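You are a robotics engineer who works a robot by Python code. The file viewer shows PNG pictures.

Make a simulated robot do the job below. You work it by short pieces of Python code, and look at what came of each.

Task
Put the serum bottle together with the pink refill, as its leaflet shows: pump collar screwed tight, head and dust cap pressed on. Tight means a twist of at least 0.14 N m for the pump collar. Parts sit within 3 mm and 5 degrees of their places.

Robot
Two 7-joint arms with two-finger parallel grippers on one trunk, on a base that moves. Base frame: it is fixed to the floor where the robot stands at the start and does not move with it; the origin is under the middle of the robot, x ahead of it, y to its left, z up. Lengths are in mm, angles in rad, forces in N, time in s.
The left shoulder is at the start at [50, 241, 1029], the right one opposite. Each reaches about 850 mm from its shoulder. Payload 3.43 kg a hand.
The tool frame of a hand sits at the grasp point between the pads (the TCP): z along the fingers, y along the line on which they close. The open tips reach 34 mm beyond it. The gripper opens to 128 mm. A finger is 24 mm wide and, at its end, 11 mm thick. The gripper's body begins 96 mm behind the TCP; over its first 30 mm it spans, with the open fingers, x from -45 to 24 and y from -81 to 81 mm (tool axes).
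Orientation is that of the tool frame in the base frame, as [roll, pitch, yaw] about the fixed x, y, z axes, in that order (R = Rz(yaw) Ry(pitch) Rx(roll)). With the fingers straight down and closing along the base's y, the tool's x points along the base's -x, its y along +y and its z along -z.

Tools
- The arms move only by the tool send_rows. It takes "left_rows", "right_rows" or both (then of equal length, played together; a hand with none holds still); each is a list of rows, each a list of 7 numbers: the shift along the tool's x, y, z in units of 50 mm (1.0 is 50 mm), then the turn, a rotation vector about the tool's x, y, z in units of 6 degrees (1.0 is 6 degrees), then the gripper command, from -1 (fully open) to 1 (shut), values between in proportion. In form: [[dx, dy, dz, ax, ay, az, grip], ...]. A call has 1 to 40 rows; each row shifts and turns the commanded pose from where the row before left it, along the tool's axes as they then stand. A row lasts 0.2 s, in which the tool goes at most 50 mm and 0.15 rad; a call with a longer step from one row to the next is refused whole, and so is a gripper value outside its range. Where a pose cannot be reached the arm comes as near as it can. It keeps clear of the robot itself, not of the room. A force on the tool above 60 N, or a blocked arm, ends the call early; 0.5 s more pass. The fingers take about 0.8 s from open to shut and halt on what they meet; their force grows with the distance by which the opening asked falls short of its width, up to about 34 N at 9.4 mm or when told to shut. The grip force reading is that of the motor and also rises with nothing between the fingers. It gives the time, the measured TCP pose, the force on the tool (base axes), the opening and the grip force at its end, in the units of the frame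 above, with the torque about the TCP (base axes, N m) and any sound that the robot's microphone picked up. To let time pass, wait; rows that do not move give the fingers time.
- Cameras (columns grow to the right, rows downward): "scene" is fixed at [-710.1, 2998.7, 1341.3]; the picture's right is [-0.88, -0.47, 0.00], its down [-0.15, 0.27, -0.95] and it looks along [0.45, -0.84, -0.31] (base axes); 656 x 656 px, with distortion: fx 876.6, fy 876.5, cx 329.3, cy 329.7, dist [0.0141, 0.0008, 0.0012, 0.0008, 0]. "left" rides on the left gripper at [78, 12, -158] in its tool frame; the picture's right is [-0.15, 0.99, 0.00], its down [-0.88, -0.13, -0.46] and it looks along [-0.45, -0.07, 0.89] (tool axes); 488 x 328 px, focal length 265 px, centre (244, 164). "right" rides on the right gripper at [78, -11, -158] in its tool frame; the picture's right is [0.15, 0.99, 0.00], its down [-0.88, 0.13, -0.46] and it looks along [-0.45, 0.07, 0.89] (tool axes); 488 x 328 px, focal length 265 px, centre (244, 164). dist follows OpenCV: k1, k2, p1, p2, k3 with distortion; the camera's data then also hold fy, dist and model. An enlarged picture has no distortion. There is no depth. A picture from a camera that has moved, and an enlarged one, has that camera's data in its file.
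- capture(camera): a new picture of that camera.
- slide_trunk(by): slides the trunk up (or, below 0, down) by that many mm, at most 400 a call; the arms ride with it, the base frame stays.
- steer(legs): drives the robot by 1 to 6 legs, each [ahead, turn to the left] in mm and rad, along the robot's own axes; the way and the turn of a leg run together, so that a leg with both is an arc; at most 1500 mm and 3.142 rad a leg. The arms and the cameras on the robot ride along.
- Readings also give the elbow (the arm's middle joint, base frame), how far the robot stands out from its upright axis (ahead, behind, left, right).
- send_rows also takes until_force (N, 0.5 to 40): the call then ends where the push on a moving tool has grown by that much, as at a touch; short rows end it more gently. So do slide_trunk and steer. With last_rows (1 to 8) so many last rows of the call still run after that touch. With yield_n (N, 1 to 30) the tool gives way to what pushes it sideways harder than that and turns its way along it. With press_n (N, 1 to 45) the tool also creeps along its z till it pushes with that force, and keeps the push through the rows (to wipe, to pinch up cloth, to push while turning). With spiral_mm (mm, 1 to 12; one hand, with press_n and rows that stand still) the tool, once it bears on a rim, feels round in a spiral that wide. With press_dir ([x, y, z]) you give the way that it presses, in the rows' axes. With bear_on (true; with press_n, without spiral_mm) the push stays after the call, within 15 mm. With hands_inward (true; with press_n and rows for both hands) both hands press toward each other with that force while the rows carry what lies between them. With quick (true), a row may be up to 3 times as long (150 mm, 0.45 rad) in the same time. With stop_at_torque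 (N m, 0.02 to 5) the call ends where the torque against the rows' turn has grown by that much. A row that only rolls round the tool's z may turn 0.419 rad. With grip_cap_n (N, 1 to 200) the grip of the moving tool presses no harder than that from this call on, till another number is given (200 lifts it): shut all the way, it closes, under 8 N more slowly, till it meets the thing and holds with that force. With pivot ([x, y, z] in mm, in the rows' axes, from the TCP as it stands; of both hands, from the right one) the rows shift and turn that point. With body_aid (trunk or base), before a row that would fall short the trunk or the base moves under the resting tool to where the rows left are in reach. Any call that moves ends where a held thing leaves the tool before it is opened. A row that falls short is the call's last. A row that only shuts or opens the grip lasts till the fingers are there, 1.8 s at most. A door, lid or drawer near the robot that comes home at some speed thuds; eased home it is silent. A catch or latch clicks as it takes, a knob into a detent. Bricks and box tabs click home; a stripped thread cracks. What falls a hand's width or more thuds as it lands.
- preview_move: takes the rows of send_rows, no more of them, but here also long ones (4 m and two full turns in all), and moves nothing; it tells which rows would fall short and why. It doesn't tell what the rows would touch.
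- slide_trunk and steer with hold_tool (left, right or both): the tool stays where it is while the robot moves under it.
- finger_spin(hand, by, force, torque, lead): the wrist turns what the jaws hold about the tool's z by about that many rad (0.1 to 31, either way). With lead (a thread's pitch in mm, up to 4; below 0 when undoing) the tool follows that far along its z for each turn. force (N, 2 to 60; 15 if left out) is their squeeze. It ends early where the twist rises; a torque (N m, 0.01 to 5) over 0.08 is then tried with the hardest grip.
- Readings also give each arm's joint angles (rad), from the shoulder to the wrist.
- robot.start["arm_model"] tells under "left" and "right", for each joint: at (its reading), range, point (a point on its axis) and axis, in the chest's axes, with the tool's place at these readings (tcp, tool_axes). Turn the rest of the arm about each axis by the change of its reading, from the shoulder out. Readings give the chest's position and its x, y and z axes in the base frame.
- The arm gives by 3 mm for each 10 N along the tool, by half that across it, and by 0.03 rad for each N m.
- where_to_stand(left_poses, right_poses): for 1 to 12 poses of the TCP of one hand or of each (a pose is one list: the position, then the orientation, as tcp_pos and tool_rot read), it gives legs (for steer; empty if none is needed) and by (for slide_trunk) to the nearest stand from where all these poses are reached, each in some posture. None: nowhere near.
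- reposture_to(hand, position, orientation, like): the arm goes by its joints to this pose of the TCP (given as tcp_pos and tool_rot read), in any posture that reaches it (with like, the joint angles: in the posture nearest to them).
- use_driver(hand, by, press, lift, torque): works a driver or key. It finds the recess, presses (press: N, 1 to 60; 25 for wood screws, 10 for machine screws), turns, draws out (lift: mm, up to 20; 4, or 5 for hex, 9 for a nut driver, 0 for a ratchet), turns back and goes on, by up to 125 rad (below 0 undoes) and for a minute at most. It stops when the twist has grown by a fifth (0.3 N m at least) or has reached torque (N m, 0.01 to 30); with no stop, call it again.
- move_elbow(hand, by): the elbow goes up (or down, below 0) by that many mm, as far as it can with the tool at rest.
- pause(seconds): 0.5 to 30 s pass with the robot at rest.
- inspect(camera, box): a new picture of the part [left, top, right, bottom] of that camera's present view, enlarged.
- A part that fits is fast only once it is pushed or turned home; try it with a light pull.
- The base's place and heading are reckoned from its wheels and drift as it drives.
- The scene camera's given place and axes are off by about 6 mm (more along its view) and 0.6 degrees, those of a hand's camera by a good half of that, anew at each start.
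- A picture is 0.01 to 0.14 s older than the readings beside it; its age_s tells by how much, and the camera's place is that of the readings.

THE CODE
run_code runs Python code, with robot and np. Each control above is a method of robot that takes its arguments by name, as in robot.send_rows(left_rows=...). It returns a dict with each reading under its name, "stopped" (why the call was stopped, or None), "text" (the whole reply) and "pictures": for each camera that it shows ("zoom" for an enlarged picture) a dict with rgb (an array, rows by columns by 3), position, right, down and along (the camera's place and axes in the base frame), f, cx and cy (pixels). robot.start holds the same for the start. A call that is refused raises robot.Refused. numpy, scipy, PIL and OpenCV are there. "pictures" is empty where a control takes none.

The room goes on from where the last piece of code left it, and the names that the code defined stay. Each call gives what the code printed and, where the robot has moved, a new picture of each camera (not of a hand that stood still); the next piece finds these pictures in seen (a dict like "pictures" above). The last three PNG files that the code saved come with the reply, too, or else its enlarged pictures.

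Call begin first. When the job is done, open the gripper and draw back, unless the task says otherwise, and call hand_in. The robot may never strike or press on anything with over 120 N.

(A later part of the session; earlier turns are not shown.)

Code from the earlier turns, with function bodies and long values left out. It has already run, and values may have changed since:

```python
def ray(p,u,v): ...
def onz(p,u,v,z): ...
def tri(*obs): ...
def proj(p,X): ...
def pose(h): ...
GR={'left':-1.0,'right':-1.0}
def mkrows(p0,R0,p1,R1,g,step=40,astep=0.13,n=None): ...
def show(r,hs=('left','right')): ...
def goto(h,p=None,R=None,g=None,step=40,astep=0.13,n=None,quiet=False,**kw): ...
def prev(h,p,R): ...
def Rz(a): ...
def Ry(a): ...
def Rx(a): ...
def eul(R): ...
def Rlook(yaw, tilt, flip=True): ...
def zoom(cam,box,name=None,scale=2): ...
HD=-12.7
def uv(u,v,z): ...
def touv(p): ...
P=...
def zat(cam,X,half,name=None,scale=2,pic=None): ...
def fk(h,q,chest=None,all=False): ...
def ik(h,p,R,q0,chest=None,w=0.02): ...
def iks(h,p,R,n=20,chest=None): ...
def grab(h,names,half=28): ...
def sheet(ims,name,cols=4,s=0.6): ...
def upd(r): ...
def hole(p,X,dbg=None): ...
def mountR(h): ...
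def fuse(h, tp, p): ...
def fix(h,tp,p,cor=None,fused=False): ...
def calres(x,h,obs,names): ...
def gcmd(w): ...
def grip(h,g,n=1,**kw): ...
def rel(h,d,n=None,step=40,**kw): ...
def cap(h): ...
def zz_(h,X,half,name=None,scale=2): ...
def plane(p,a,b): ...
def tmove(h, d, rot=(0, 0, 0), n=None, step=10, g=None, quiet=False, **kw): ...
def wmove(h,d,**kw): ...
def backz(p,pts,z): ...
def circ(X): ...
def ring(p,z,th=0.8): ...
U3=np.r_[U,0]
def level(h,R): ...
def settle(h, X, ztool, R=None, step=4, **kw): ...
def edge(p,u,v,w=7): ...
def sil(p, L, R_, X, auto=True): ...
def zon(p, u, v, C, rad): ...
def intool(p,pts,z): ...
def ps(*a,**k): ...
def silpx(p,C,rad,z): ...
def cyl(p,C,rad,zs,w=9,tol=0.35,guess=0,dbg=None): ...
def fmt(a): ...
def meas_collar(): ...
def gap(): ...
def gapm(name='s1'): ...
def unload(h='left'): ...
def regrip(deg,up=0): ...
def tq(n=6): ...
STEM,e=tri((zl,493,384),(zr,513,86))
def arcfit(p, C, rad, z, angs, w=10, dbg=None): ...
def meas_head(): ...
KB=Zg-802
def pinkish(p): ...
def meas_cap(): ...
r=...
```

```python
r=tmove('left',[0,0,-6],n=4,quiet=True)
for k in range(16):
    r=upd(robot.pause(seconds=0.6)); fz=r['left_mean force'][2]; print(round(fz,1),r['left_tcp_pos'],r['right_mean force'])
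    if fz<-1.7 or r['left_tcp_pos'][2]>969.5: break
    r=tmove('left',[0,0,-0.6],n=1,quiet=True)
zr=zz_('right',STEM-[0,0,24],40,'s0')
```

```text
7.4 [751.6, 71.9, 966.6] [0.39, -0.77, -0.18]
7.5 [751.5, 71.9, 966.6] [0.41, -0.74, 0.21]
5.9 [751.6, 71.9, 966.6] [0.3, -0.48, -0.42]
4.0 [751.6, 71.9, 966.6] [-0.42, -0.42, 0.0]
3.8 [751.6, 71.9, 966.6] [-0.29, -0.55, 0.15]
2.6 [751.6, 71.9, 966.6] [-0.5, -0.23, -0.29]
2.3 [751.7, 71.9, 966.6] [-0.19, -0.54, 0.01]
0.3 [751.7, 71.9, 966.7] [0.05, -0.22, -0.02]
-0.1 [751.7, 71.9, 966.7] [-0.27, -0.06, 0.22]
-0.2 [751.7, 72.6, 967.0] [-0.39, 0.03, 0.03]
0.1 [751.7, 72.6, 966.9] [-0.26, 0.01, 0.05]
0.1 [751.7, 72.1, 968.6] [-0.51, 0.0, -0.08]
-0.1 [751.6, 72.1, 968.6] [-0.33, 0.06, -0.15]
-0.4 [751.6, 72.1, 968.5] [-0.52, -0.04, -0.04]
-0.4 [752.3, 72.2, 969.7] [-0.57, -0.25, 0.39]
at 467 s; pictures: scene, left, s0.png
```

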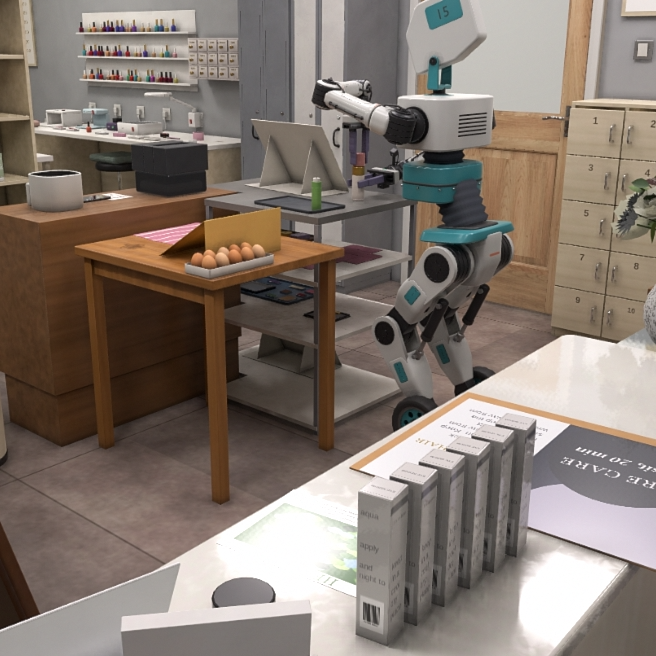

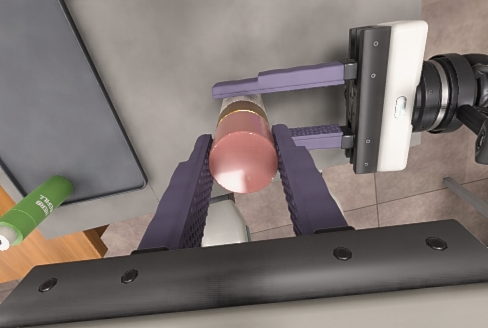

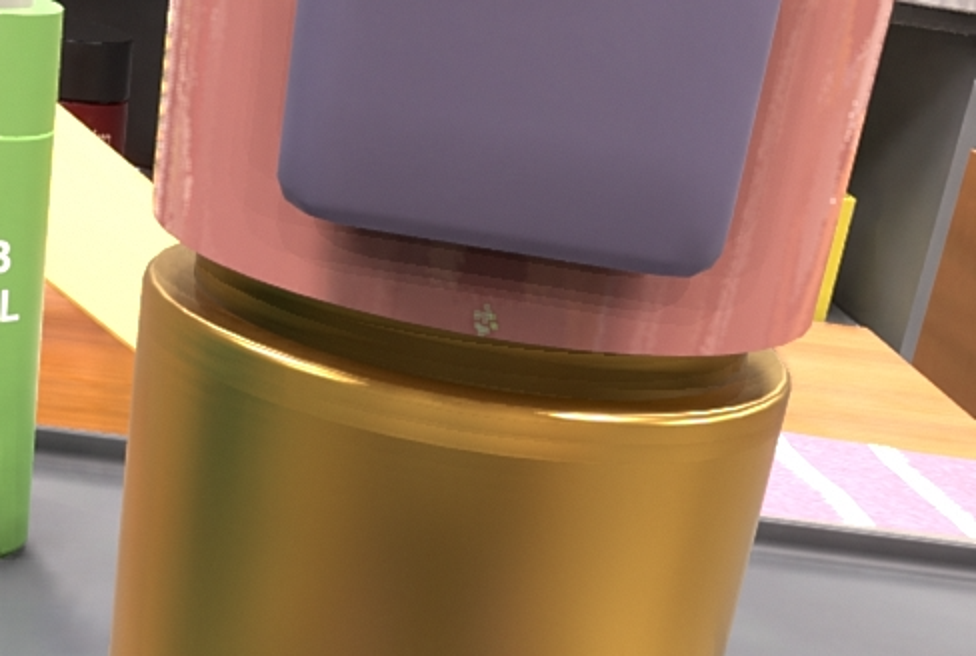

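```python
for k in range(5):
    r=tmove('left',[0,0,-2.5],n=2,quiet=True)
    r=upd(robot.pause(seconds=0.6)); print(r['left_mean force'],r['left_tcp_pos'],r['right_mean force'])
r=tmove('left',[0,0,-30],step=5)
robot.pause(seconds=0.5)
zr=zz_('right',STEM-[0,0,10],62,'s0'); zs=zoom('scene',[330,125,390,185],'s2',1)
print('head bottom',zon(zr,478,234,STEM,12))
```

```text
[-0.22, 0.15, 0.14] [751.7, 72.1, 972.0] [-0.33, -0.22, 0.28]
[0.26, -0.12, 0.09] [752.4, 71.7, 973.9] [-0.12, -0.04, 0.18]
[-0.12, 0.13, -0.39] [752.6, 71.4, 976.9] [-0.22, -0.4, 0.11]
[0.39, -0.09, -0.44] [752.2, 74.0, 979.6] [-0.41, 0.23, 0.38]
[0.21, 0.09, -0.11] [751.5, 72.2, 980.8] [0.0, 0.04, -0.23]
t 474.8 stopped None
  left [751.7, 72.1, 1013.6] [3.139, -0.002, -0.362] F [-0.4, -0.2, -0.8] T [0.04, -0.01, -0.02] open 44.9 gf 28.5 q [1.916, 0.077, -1.573, 1.368, -1.237, 1.66, 1.168]
head bottom 940.3
at 475 s; pictures: scene, left, s0.png, s2.png
```

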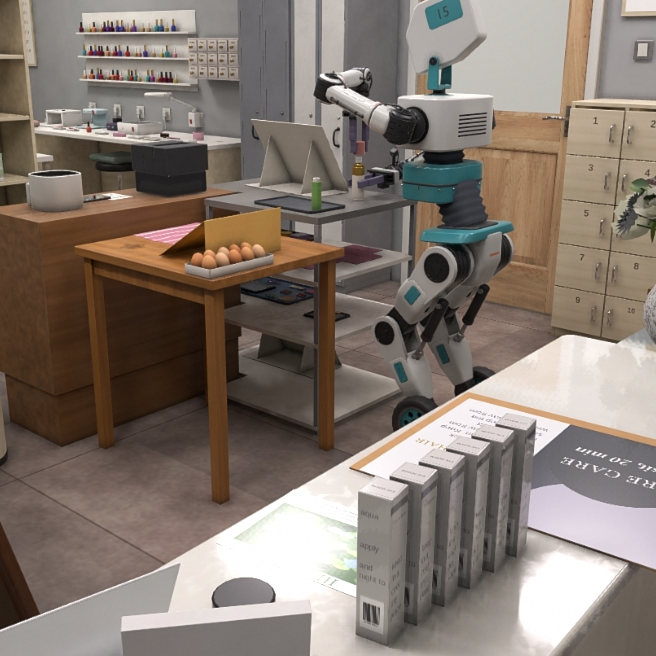

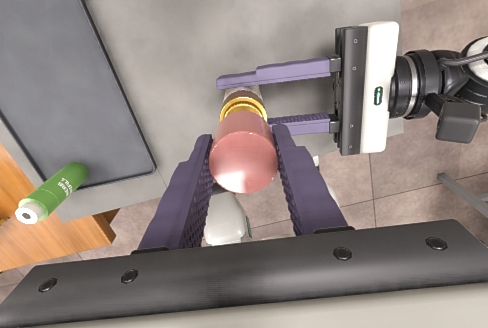

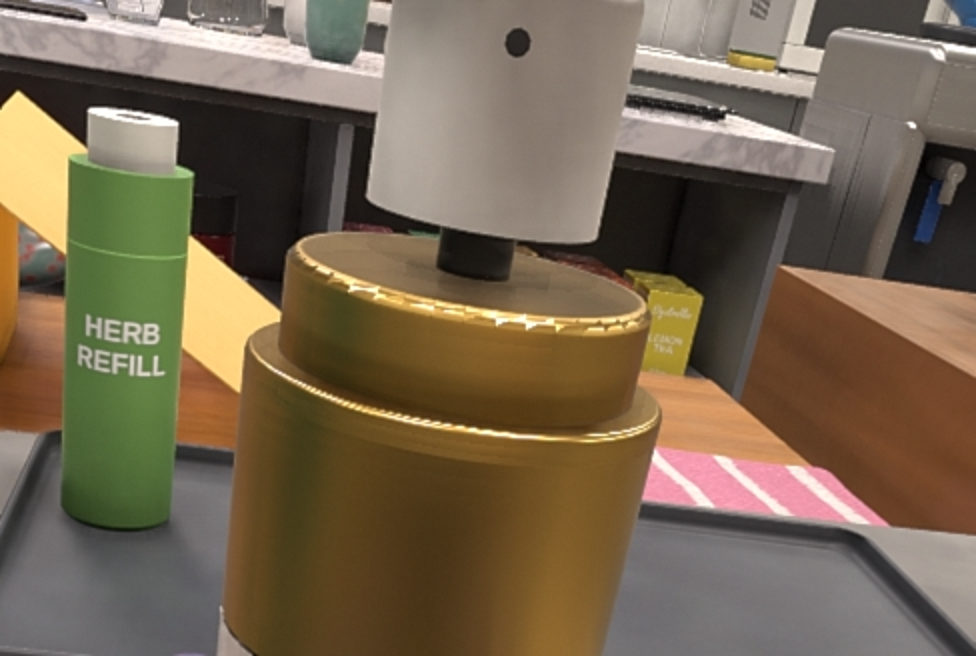

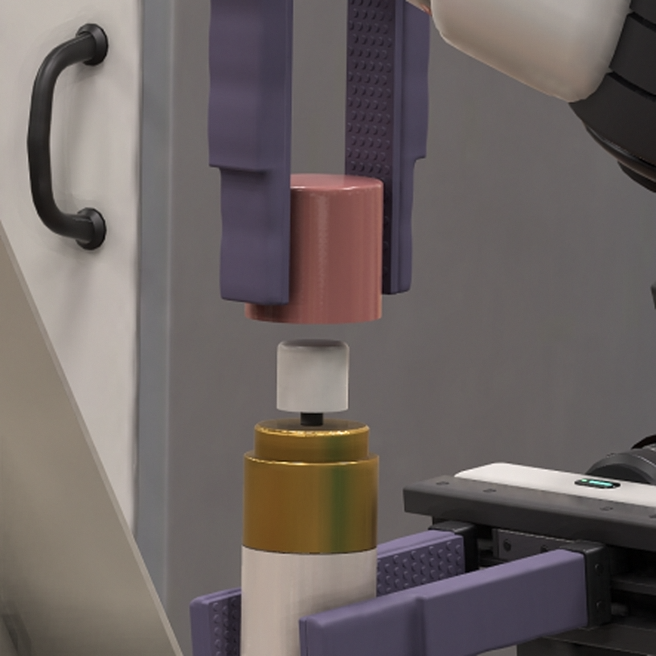

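```python
r=wmove('left',[0,0,-33.5],step=2.5,until_force=4)
e=meas_cap()
```

```text
t 478.6 stopped None
  left [751.5, 72.6, 978.7] [3.139, -0.002, -0.362] F [-0.8, 0.4, -0.2] T [0.02, 0.01, -0.01] open 44.9 gf 28.5 q [1.864, 0.087, -1.609, 1.414, -1.281, 1.6, 1.189]
bottom z 935.5 [0.84 @941 n15 sd0.03 k0.0045] [1.22 @912 n19 sd0.07 k-0.0082] [-0.20 @936 n23 sd0.07 k0.0000] r 23.35 [-0.57 @886 n7 sd0.07 k0.0134] [-0.12 @924 n19 sd0.03 k0.0000] r 21.54
need [-0.402  0.037]
at 479 s; pictures: scene, left, s0.png, s1.png
```

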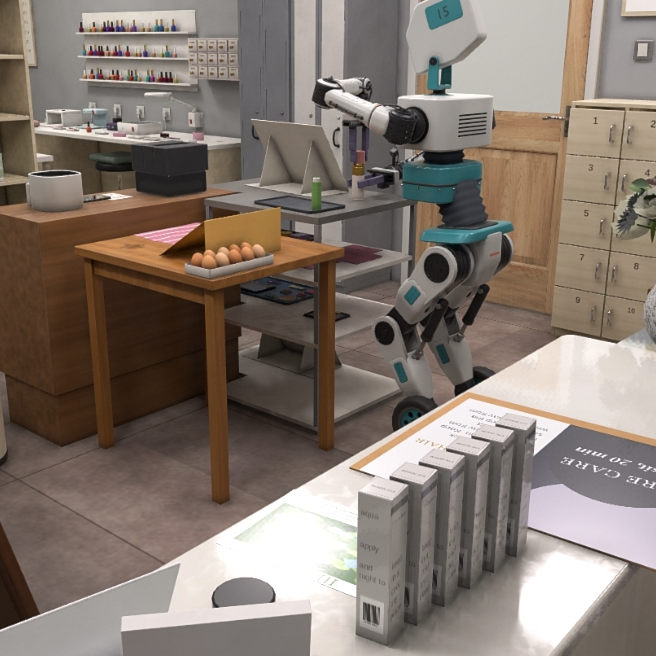

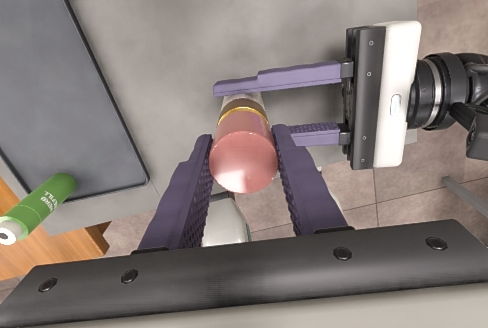

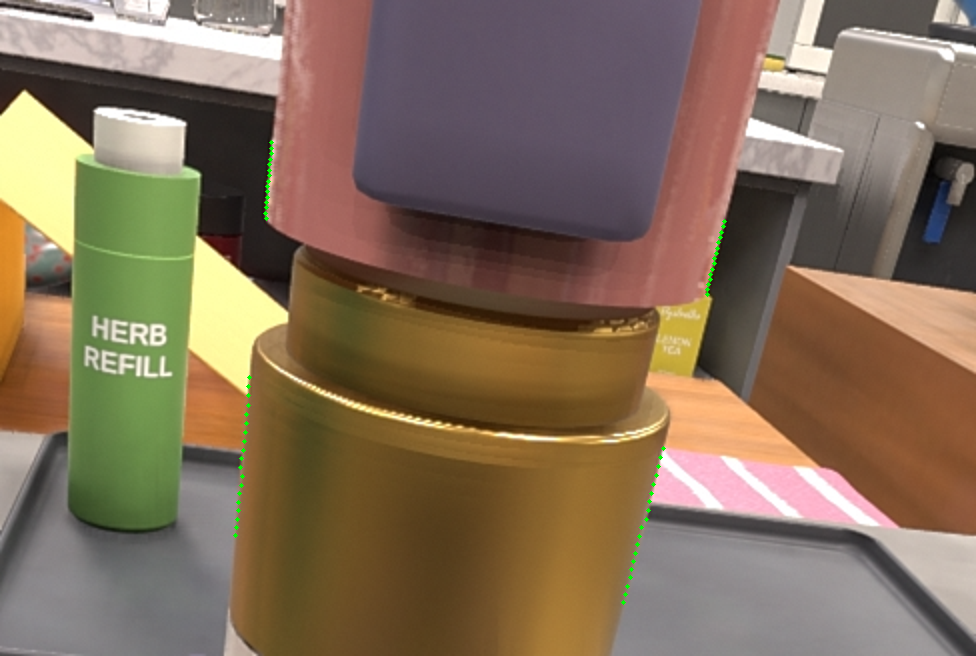

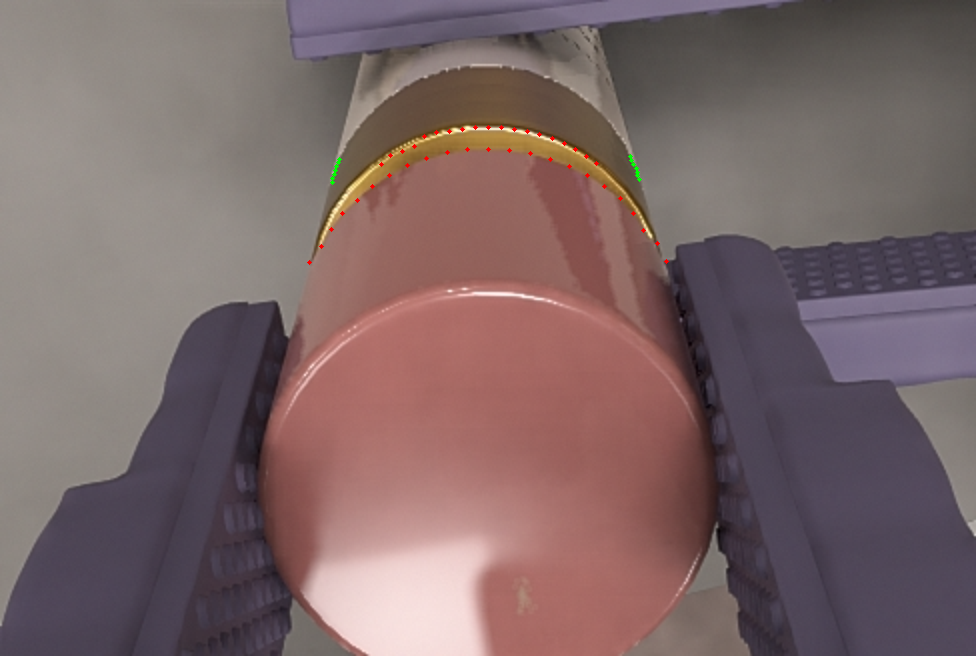

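```python
def feel(tag=''):
    r=upd(robot.pause(seconds=0.6)); print(tag,r['left_tcp_pos'],r['left_mean force'],r['left_torque']); return r
r=wmove('left',[-0.2,0,0],n=1,quiet=True)
for k in range(4):
    r=tmove('left',[0,0,1.0],n=2,quiet=True); r=feel('down')
    if r['left_mean force'][2]>2: break
else:
    for ax in ([1,0,0],[0,1,0]):
        for sg in (1,-1):
            n=0
            for k in range(6):
                tmove('left',np.array(ax)*sg*0.4,n=1,quiet=True); n+=1; r=feel('%s %.1f'%(ax,sg*n*0.4))
                if np.linalg.norm(r['left_mean force'][:2])>1.5: break
            tmove('left',-np.array(ax)*sg*0.4*n,n=2,quiet=True)
r=feel('end')
zr=zz_('right',STEM-[0,0,20],45,'s0')
```

```text
down [751.7, 70.9, 978.6] [0.22, 0.05, -0.1] [0.0, -0.02, -0.02]
down [750.8, 73.4, 975.7] [0.15, -0.16, -0.11] [0.01, 0.0, 0.01]
down [750.8, 73.4, 975.8] [0.1, -0.06, -0.36] [-0.02, 0.01, 0.0]
down [752.6, 71.9, 974.1] [-0.09, 0.07, -0.33] [-0.02, 0.02, 0.01]
[1, 0, 0] 0.4 [751.3, 72.4, 974.6] [-0.01, -0.11, -0.34] [-0.02, -0.04, -0.01]
[1, 0, 0] 0.8 [751.3, 72.4, 974.6] [0.03, 0.2, -0.63] [-0.02, 0.01, 0.0]
[1, 0, 0] 1.2 [752.5, 73.7, 974.5] [-0.26, -0.08, 0.14] [-0.01, 0.02, -0.03]
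[1, 0, 0] 1.6 [753.1, 71.8, 973.8] [-0.38, 0.41, -0.08] [0.02, 0.01, -0.01]
[1, 0, 0] 2.0 [753.1, 71.8, 973.8] [-0.74, 0.58, -0.23] [-0.01, 0.02, 0.01]
[1, 0, 0] 2.4 [753.2, 71.8, 973.8] [-0.74, 0.53, -0.23] [-0.04, 0.02, -0.01]
[1, 0, 0] -0.4 [751.4, 72.1, 974.2] [-0.16, 0.36, -0.17] [0.06, -0.02, 0.0]
[1, 0, 0] -0.8 [751.3, 72.0, 974.2] [0.0, 0.08, -0.54] [0.04, -0.01, 0.0]
[1, 0, 0] -1.2 [751.7, 73.3, 973.8] [0.45, -0.89, -0.26] [0.0, -0.04, 0.03]
[1, 0, 0] -1.6 [751.7, 73.3, 973.8] [0.81, -0.38, -0.32] [0.0, -0.02, 0.01]
[1, 0, 0] -2.0 [751.7, 73.3, 973.8] [0.45, -0.34, -0.13] [-0.01, 0.0, -0.03]
[1, 0, 0] -2.4 [750.1, 73.7, 974.6] [2.24, -1.15, -0.06] [-0.07, -0.06, 0.0]
[0, 1, 0] 0.4 [751.9, 73.5, 973.9] [0.23, -0.16, -0.32] [-0.02, -0.03, 0.01]
[0, 1, 0] 0.8 [750.8, 72.7, 974.0] [-0.26, -0.12, -0.2] [-0.02, -0.04, 0.0]
[0, 1, 0] 1.2 [750.9, 72.8, 974.1] [0.19, 0.08, -0.39] [-0.03, 0.05, 0.0]
[0, 1, 0] 1.6 [750.8, 72.8, 974.0] [-0.18, 0.01, -0.38] [0.01, 0.0, 0.06]
[0, 1, 0] 2.0 [750.8, 72.8, 974.0] [0.05, 0.23, -0.45] [-0.02, -0.02, 0.03]
[0, 1, 0] 2.4 [751.3, 70.9, 973.7] [0.35, 1.74, -0.01] [0.05, -0.02, -0.02]
[0, 1, 0] -0.4 [752.1, 72.6, 974.8] [0.07, -0.01, -0.33] [-0.01, -0.01, -0.02]
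[0, 1, 0] -0.8 [752.0, 72.5, 974.8] [0.02, -0.2, -0.38] [-0.02, -0.03, 0.0]
[0, 1, 0] -1.2 [753.0, 73.3, 974.8] [0.11, 0.1, -0.29] [-0.03, 0.0, 0.0]
[0, 1, 0] -1.6 [753.2, 74.4, 974.2] [-0.15, -0.63, -0.55] [-0.06, 0.02, 0.01]
[0, 1, 0] -2.0 [752.7, 74.5, 975.3] [-0.85, -0.84, -0.02] [-0.06, 0.01, 0.0]
[0, 1, 0] -2.4 [752.9, 75.4, 974.3] [-0.63, -1.31, -0.19] [-0.08, -0.02, 0.01]
end [751.3, 71.9, 974.9] [-0.2, -0.03, 0.09] [0.0, -0.02, 0.0]
at 511 s; pictures: scene, left, s0.png
```

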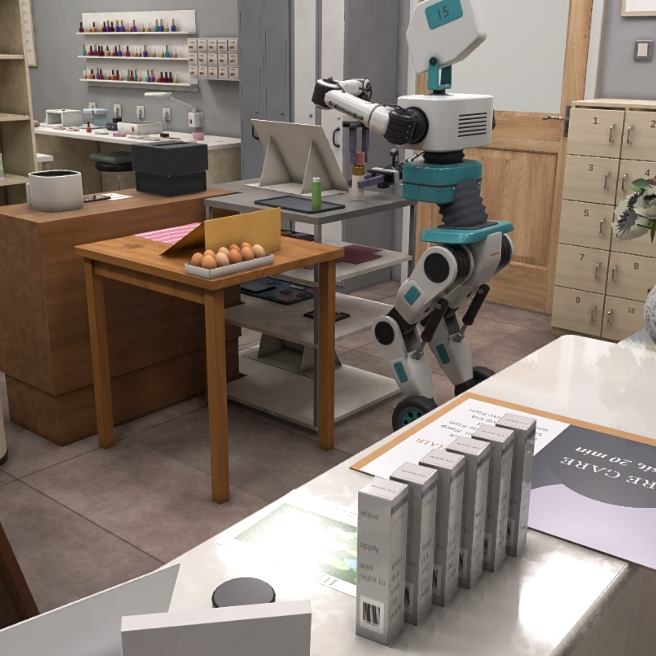

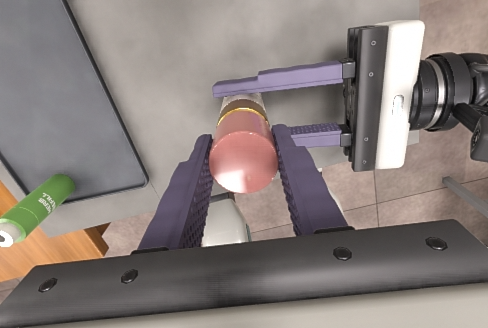

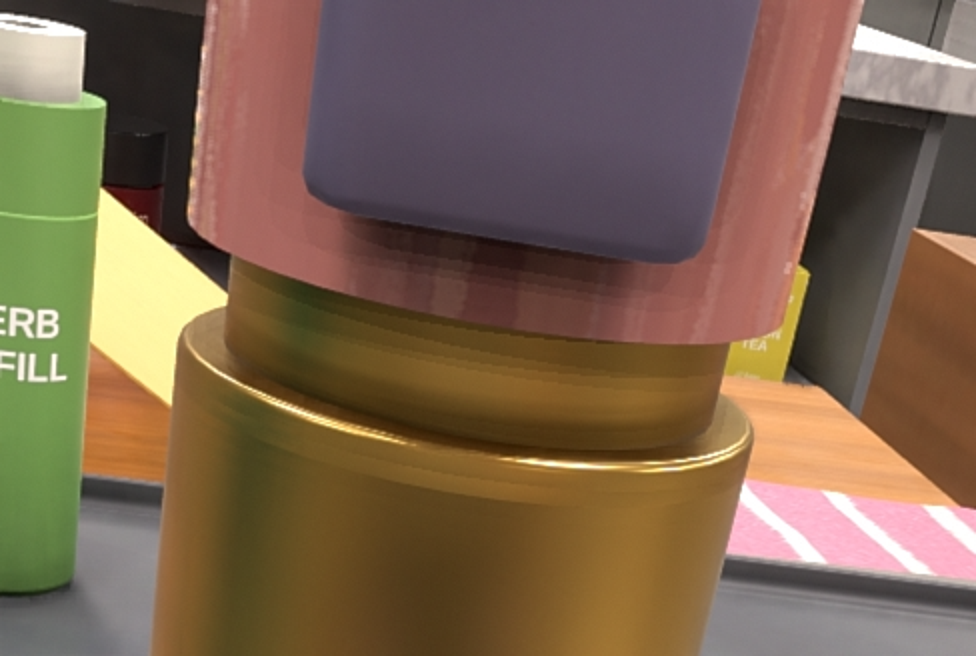

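```python
for k in range(12):
    r=tmove('left',[0,0,1.0],n=2,quiet=True); r=feel('down')
    if r['left_mean force'][2]>3: break
zr=zz_('right',STEM-[0,0,20],45,'s0')
```

```text
down [751.4, 72.0, 974.9] [-0.18, -0.24, -0.04] [-0.03, 0.0, 0.01]
down [752.0, 71.6, 973.2] [-0.12, 0.01, -0.19] [0.01, -0.02, 0.01]
down [752.0, 72.5, 971.8] [-0.07, -0.28, 0.11] [0.0, 0.0, 0.02]
down [752.2, 73.4, 969.9] [0.01, -0.05, -0.3] [-0.01, -0.03, -0.01]
down [751.0, 71.5, 969.3] [0.15, -0.11, -0.18] [-0.01, 0.0, 0.0]
down [753.1, 72.7, 968.9] [-0.4, -0.03, -0.29] [0.0, -0.01, 0.0]
down [752.6, 72.1, 967.6] [-0.12, -0.15, 0.25] [0.01, 0.0, 0.0]
down [751.1, 72.9, 966.0] [0.08, 0.2, 0.07] [0.0, 0.01, -0.04]
down [751.1, 72.9, 965.9] [-0.29, 0.37, 2.86] [0.02, -0.02, -0.01]
down [751.1, 72.9, 965.9] [0.28, -0.2, 2.56] [0.06, -0.03, -0.04]
down [751.0, 72.9, 965.9] [-0.28, 0.27, 4.41] [0.04, -0.02, -0.01]
at 525 s; pictures: scene, left, s0.png
```

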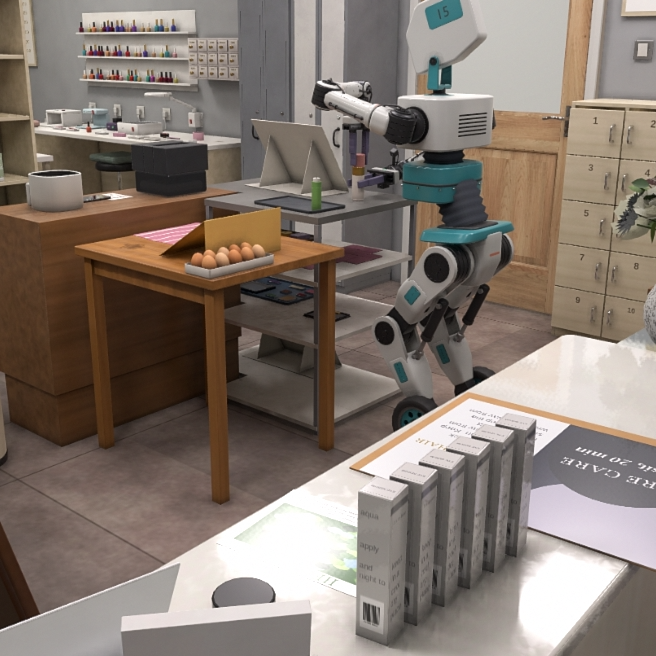

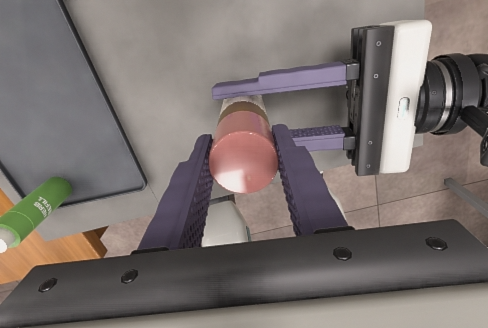

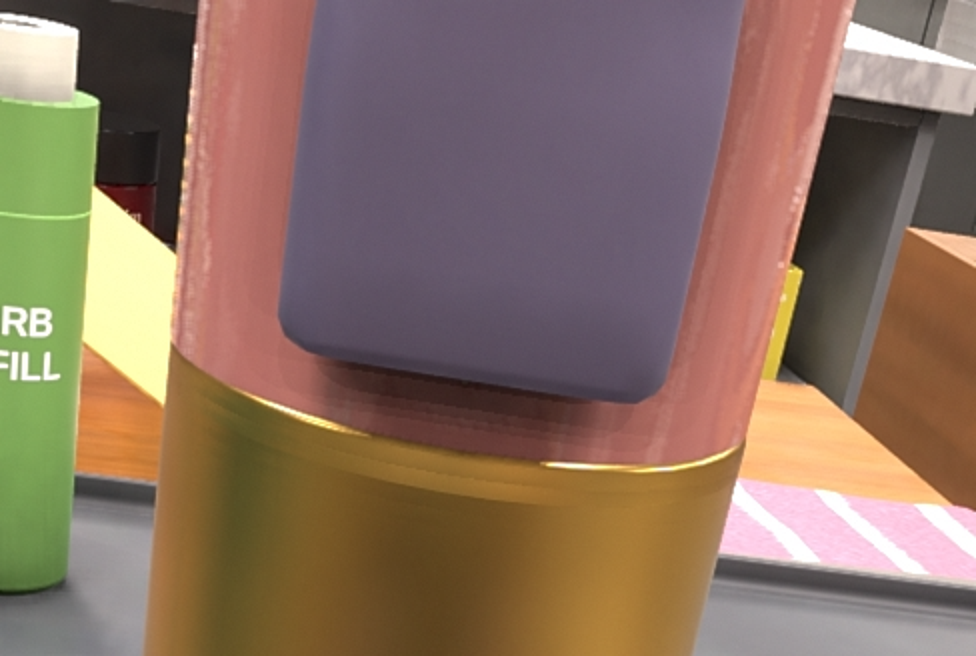

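```python
for f in (12,22,28,36):
    r=upd(robot.send_rows(left_rows=[[0,0,0,0,0,0,1]]*12,press_n=f,grip_cap_n=200)); show(r,['left'])
    if 'heard' in r['text']: break
zr=zz_('right',STEM-[0,0,20],45,'s0')
```

```text
>> heard: snap
t 527.1 stopped None
  left [750.8, 72.9, 965.9] [3.14, -0.002, -0.362] F [-0.4, 1.0, 12.4] T [0.15, -0.03, 0.01] open 44.9 gf 28.2 q [1.845, 0.089, -1.621, 1.431, -1.3, 1.581, 1.197]
at 527 s; pictures: scene, s0.png
```

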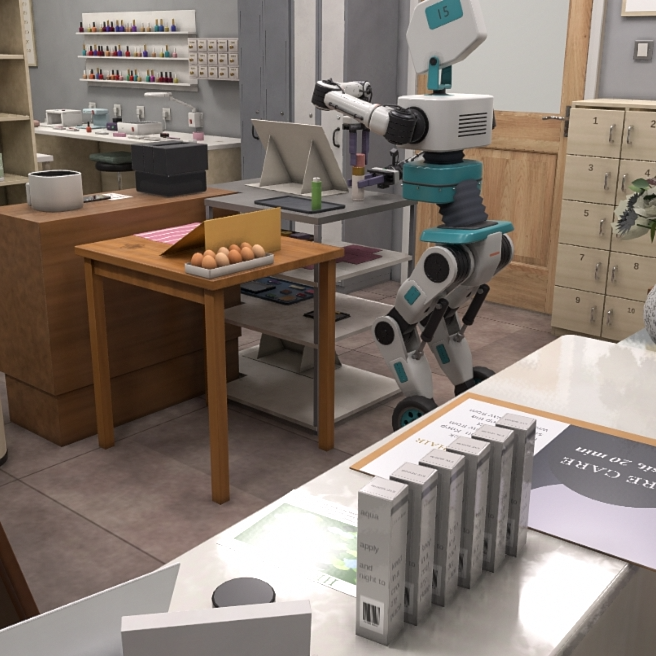

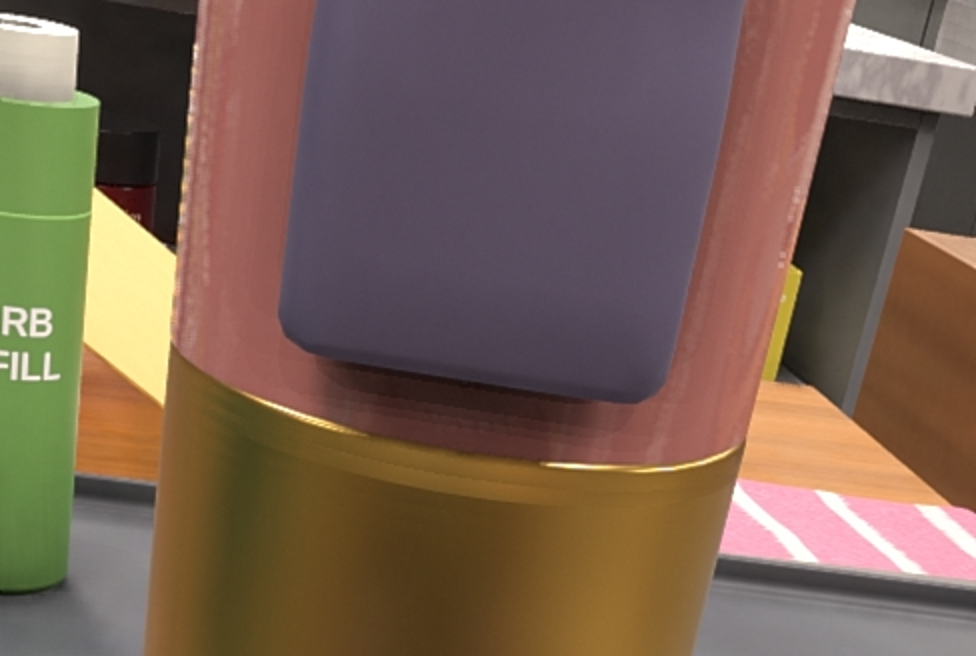

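```python
r=tmove('left',[0,0,-4],n=4,quiet=True)
for k in range(16):
    r=feel(); fz=r['left_mean force'][2]
    if fz<-1.5 or r['left_tcp_pos'][2]>968.5: break
    r=tmove('left',[0,0,-0.5],n=1,quiet=True)
zr=zz_('right',STEM-[0,0,20],45,'s0')
```

```text
[751.0, 72.8, 966.1] [-0.11, 0.17, 4.73] [0.07, -0.03, 0.0]
 [751.1, 72.8, 966.1] [0.18, 0.22, 2.5] [0.03, -0.05, -0.02]
 [751.0, 72.8, 966.1] [0.61, -0.12, 2.58] [0.05, -0.03, 0.01]
 [751.0, 72.8, 966.1] [0.24, -0.25, 2.65] [0.03, -0.02, 0.0]
 [751.1, 72.8, 966.1] [-0.08, -0.36, 0.23] [0.03, -0.08, 0.01]
 [751.3, 72.8, 966.2] [0.25, -0.16, -2.33] [0.0, -0.01, 0.0]
at 533 s; pictures: scene, s0.png
```

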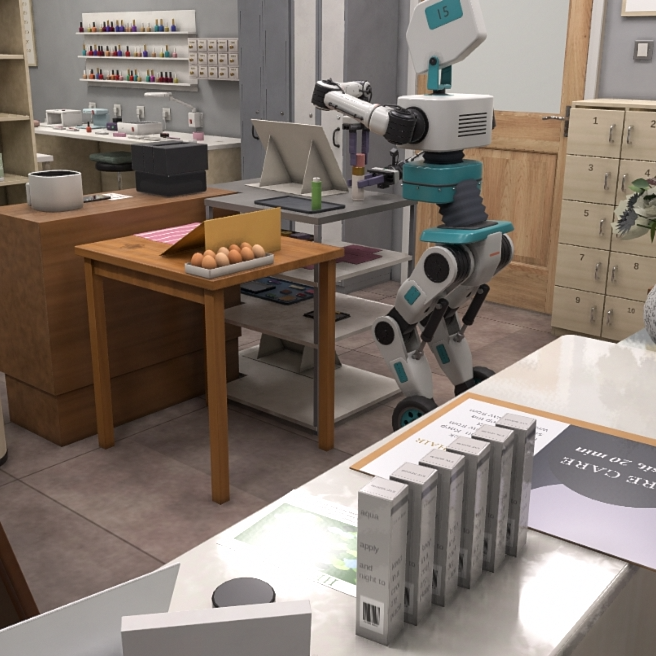

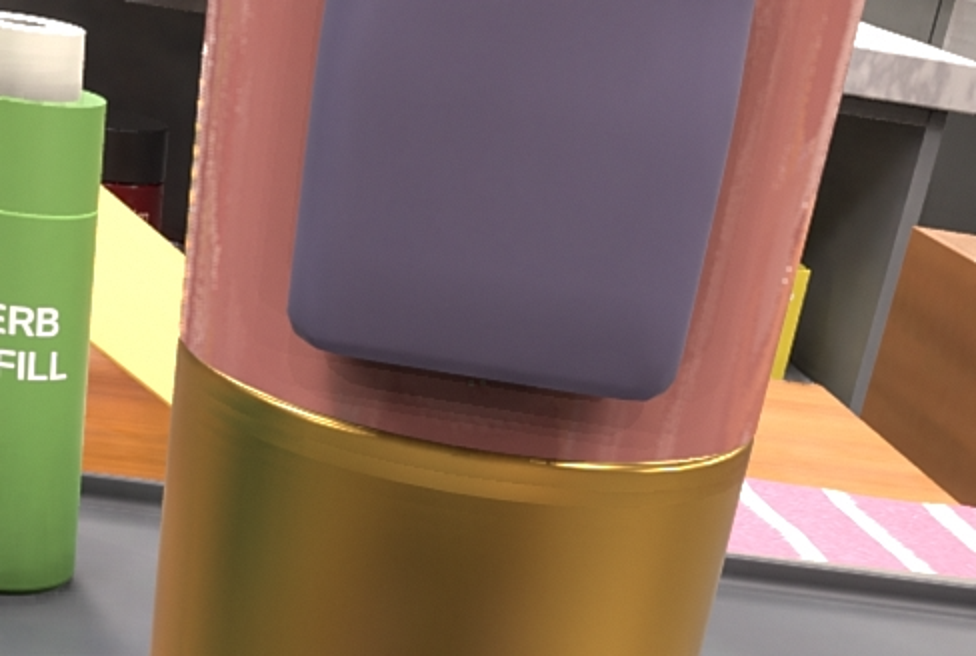

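```python
r=upd(robot.send_rows(left_rows=[[0,0,0,0,0,0,1]]*10,press_n=14)); show(r,['left'])
r=tmove('left',[0,0,-5],n=4,quiet=True); r=feel()
r=upd(robot.send_rows(left_rows=[[0,0,0,0,0,0,gcmd(w)] for w in (42,46,52,60,70,70)])); GR['left']=gcmd(70)
r=wmove('left',[0,0,90],step=12)
robot.pause(seconds=0.5)
zr=zz_('right',STEM-[0,0,35],80,'s0'); zl=zz_('left',STEM,40,'s1'); zs=zoom('scene',[330,145,390,205],'s2',1)
```

```text
t 535.7 stopped None
  left [751.0, 72.6, 966.0] [3.14, -0.002, -0.362] F [0.2, 2.0, 15.3] T [0.19, 0.02, 0.02] open 44.9 gf 28.4 q [1.843, 0.087, -1.621, 1.428, -1.3, 1.581, 1.196]
 [751.1, 72.6, 966.1] [-0.2, 0.83, 5.22] [0.11, -0.03, 0.04]
t 542.1 stopped None
  left [749.9, 71.9, 1053.5] [3.14, 0.0, -0.36] F [-0.1, 0.1, -0.3] T [-0.01, 0.05, 0.0] open 69.8 gf 0.1 q [1.974, 0.054, -1.525, 1.295, -1.199, 1.738, 1.143]
at 543 s; pictures: scene, left, s0.png, s1.png, s2.png
```

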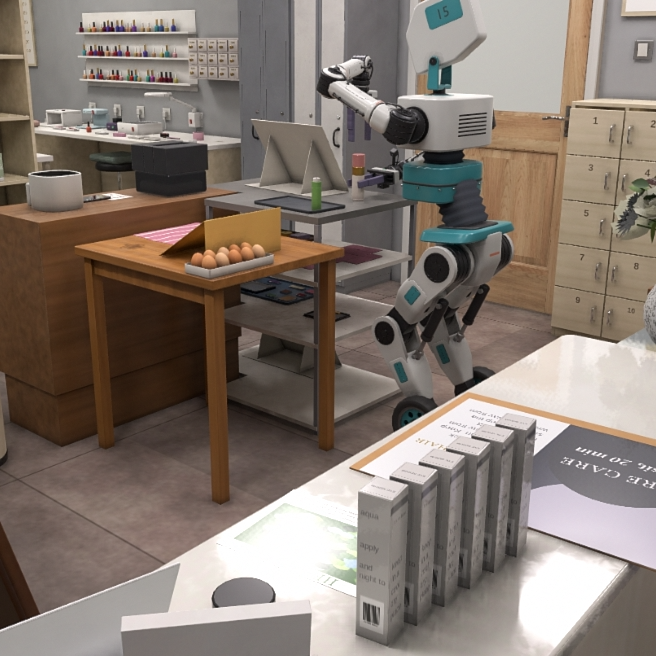

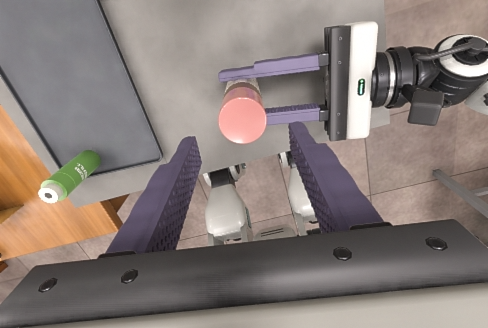

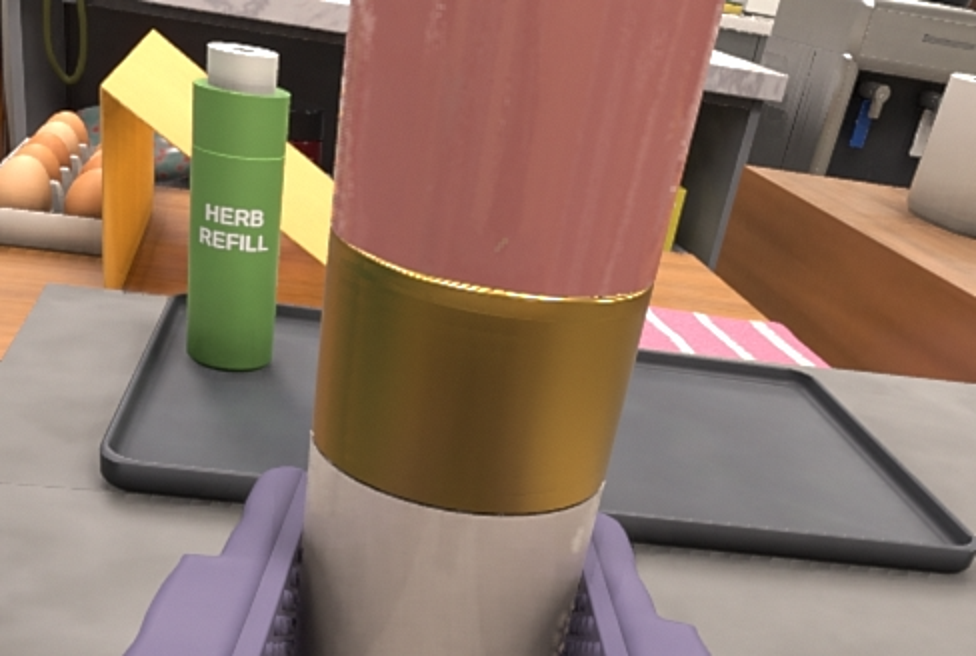

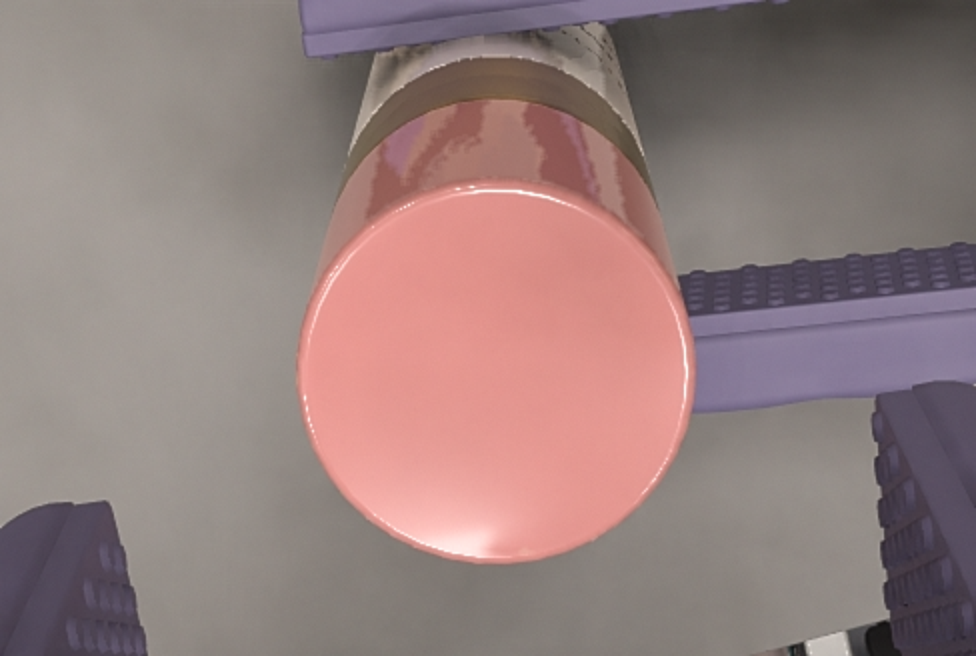

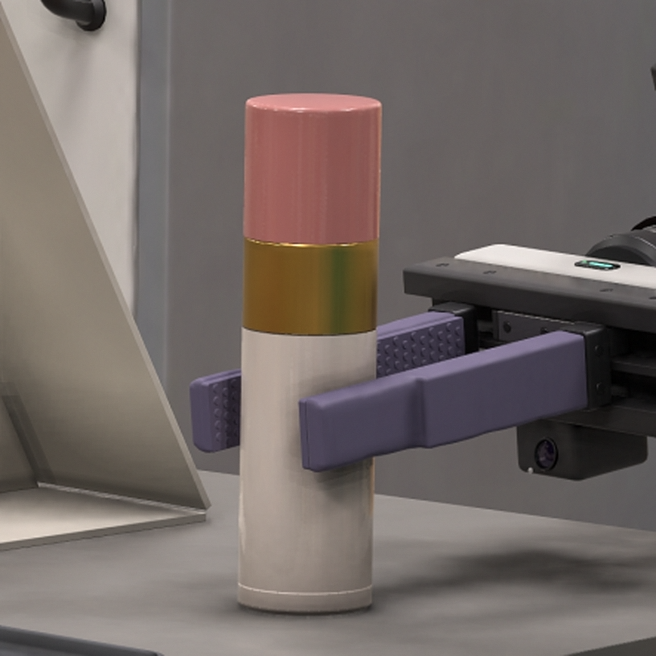

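```python
r=upd(robot.send_rows(right_rows=[[0,0,0,0,0,0,gcmd(w)] for w in (41,44,48,54,62,72,80,80)])); GR['right']=gcmd(80)
r=tmove('right',[0,0,-120],step=12)
r=wmove('right',np.array([0,0,90])-40*U3,step=20,g=-1)
r=goto('left',uv(70,400,1130),Rlook(HD,20),g=-1,step=25)
r=upd(robot.pause(seconds=2)); show(r)
zs=zoom('scene',[240,105,380,245],'s0',1)
zr=zz_('right',STEM-[0,0,60],85,'s1')
pl=cap('left'); zg=zz_('left',P['green'],30); e=hole(zg,None); print('green',onz(zg,*e[0],915.5),'start [783.6 352.5]')
```

```text
t 548.1 stopped None
  right [706.8, -47.7, 879.1] [3.131, -1.466, 1.214] F [-0.4, 0.5, -0.1] T [0.0, 0.01, 0.02] open 80.3 gf 0.1 q [1.44, 1.199, -2.079, 1.745, 0.216, 0.897, -2.278]
t 549.4 stopped None
  right [669.4, -40.1, 969.0] [3.137, -1.461, 1.202] F [0.2, 0.1, 0.8] T [-0.01, -0.02, 0.02] open 127.8 gf 0.0 q [1.644, 1.445, -2.03, 2.044, 0.01, 0.806, -1.948]
t 551.7 stopped None
  left [741.6, 270.1, 1129.8] [-3.136, -0.351, -0.224] F [0.8, -0.8, -1.2] T [0.0, 0.01, 0.02] open 128.0 gf 0.0 q [2.189, 0.716, -1.389, 1.995, -1.234, 1.806, 1.335]
t 553.7 stopped None
  left [741.7, 269.9, 1129.7] [-3.136, -0.35, -0.224] F [0.3, -0.3, 0.8] T [-0.03, -0.01, -0.04] open 128.0 gf 0.1 q [2.189, 0.714, -1.391, 1.993, -1.234, 1.808, 1.335]
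  right [669.6, -40.0, 968.6] [3.138, -1.463, 1.206] F [0.9, -0.3, -0.6] T [-0.01, -0.03, 0.02] open 127.8 gf 0.0 q [1.641, 1.442, -2.03, 2.04, 0.016, 0.81, -1.953]
green [773.719 355.679 915.5  ] start [783.6 352.5]
at 554 s; pictures: scene, right, left, s0.png, s1.png
```

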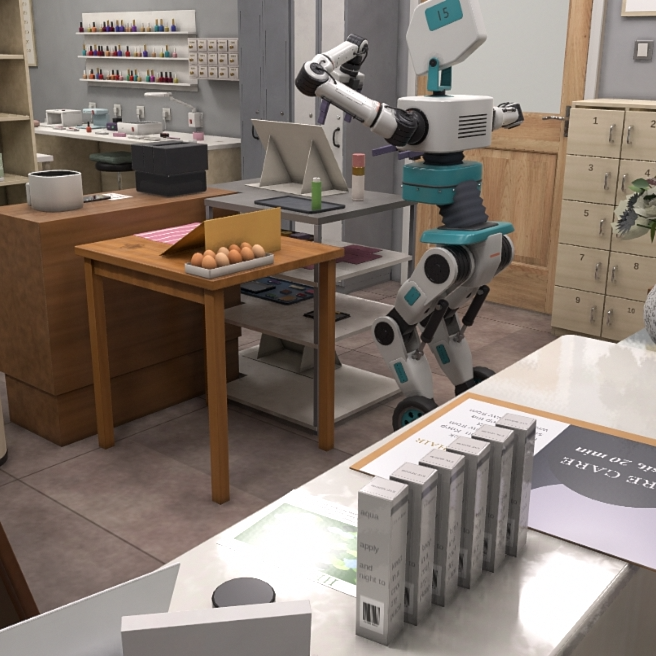

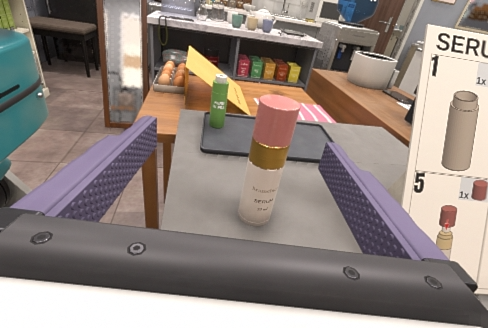

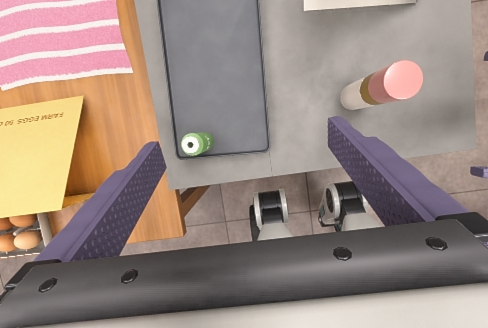

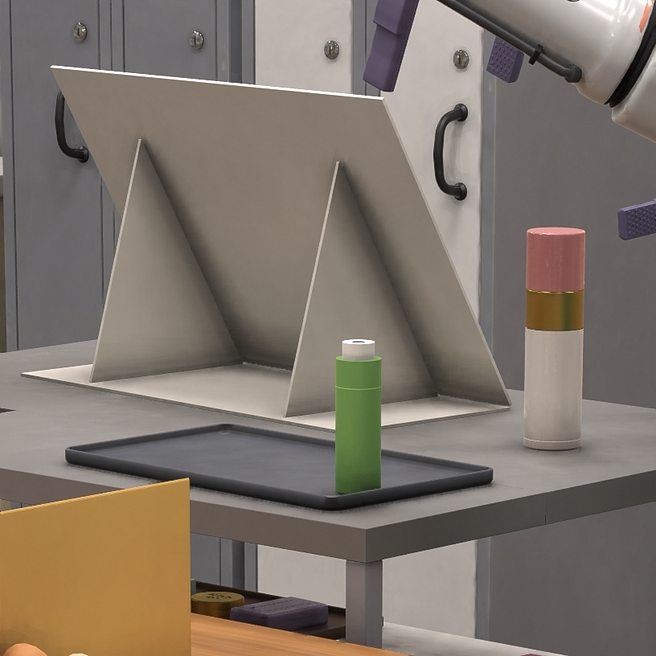

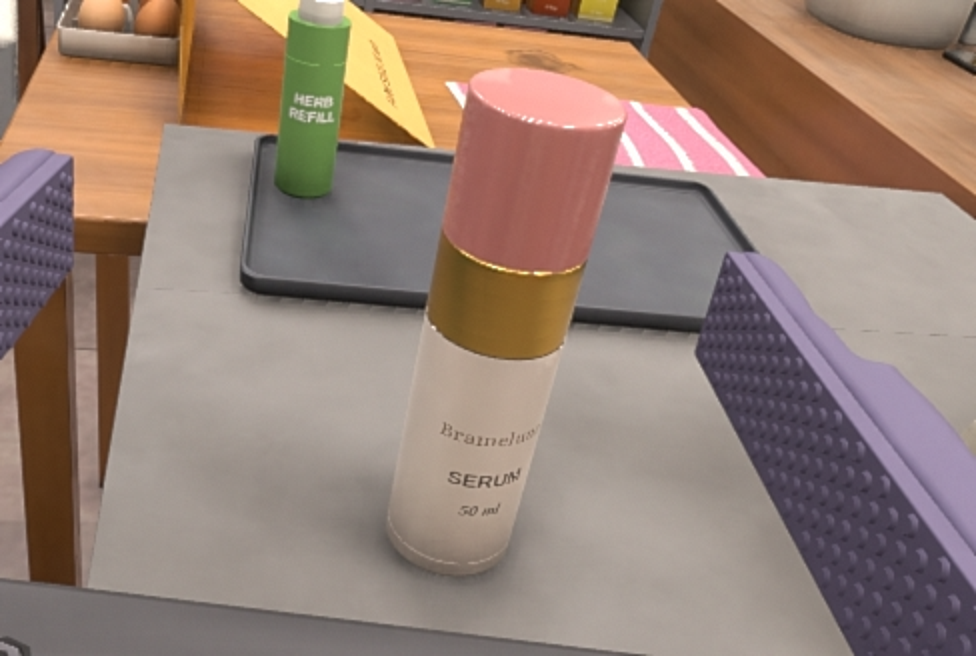

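Request:
hand_in()

```text
Handed in.
```

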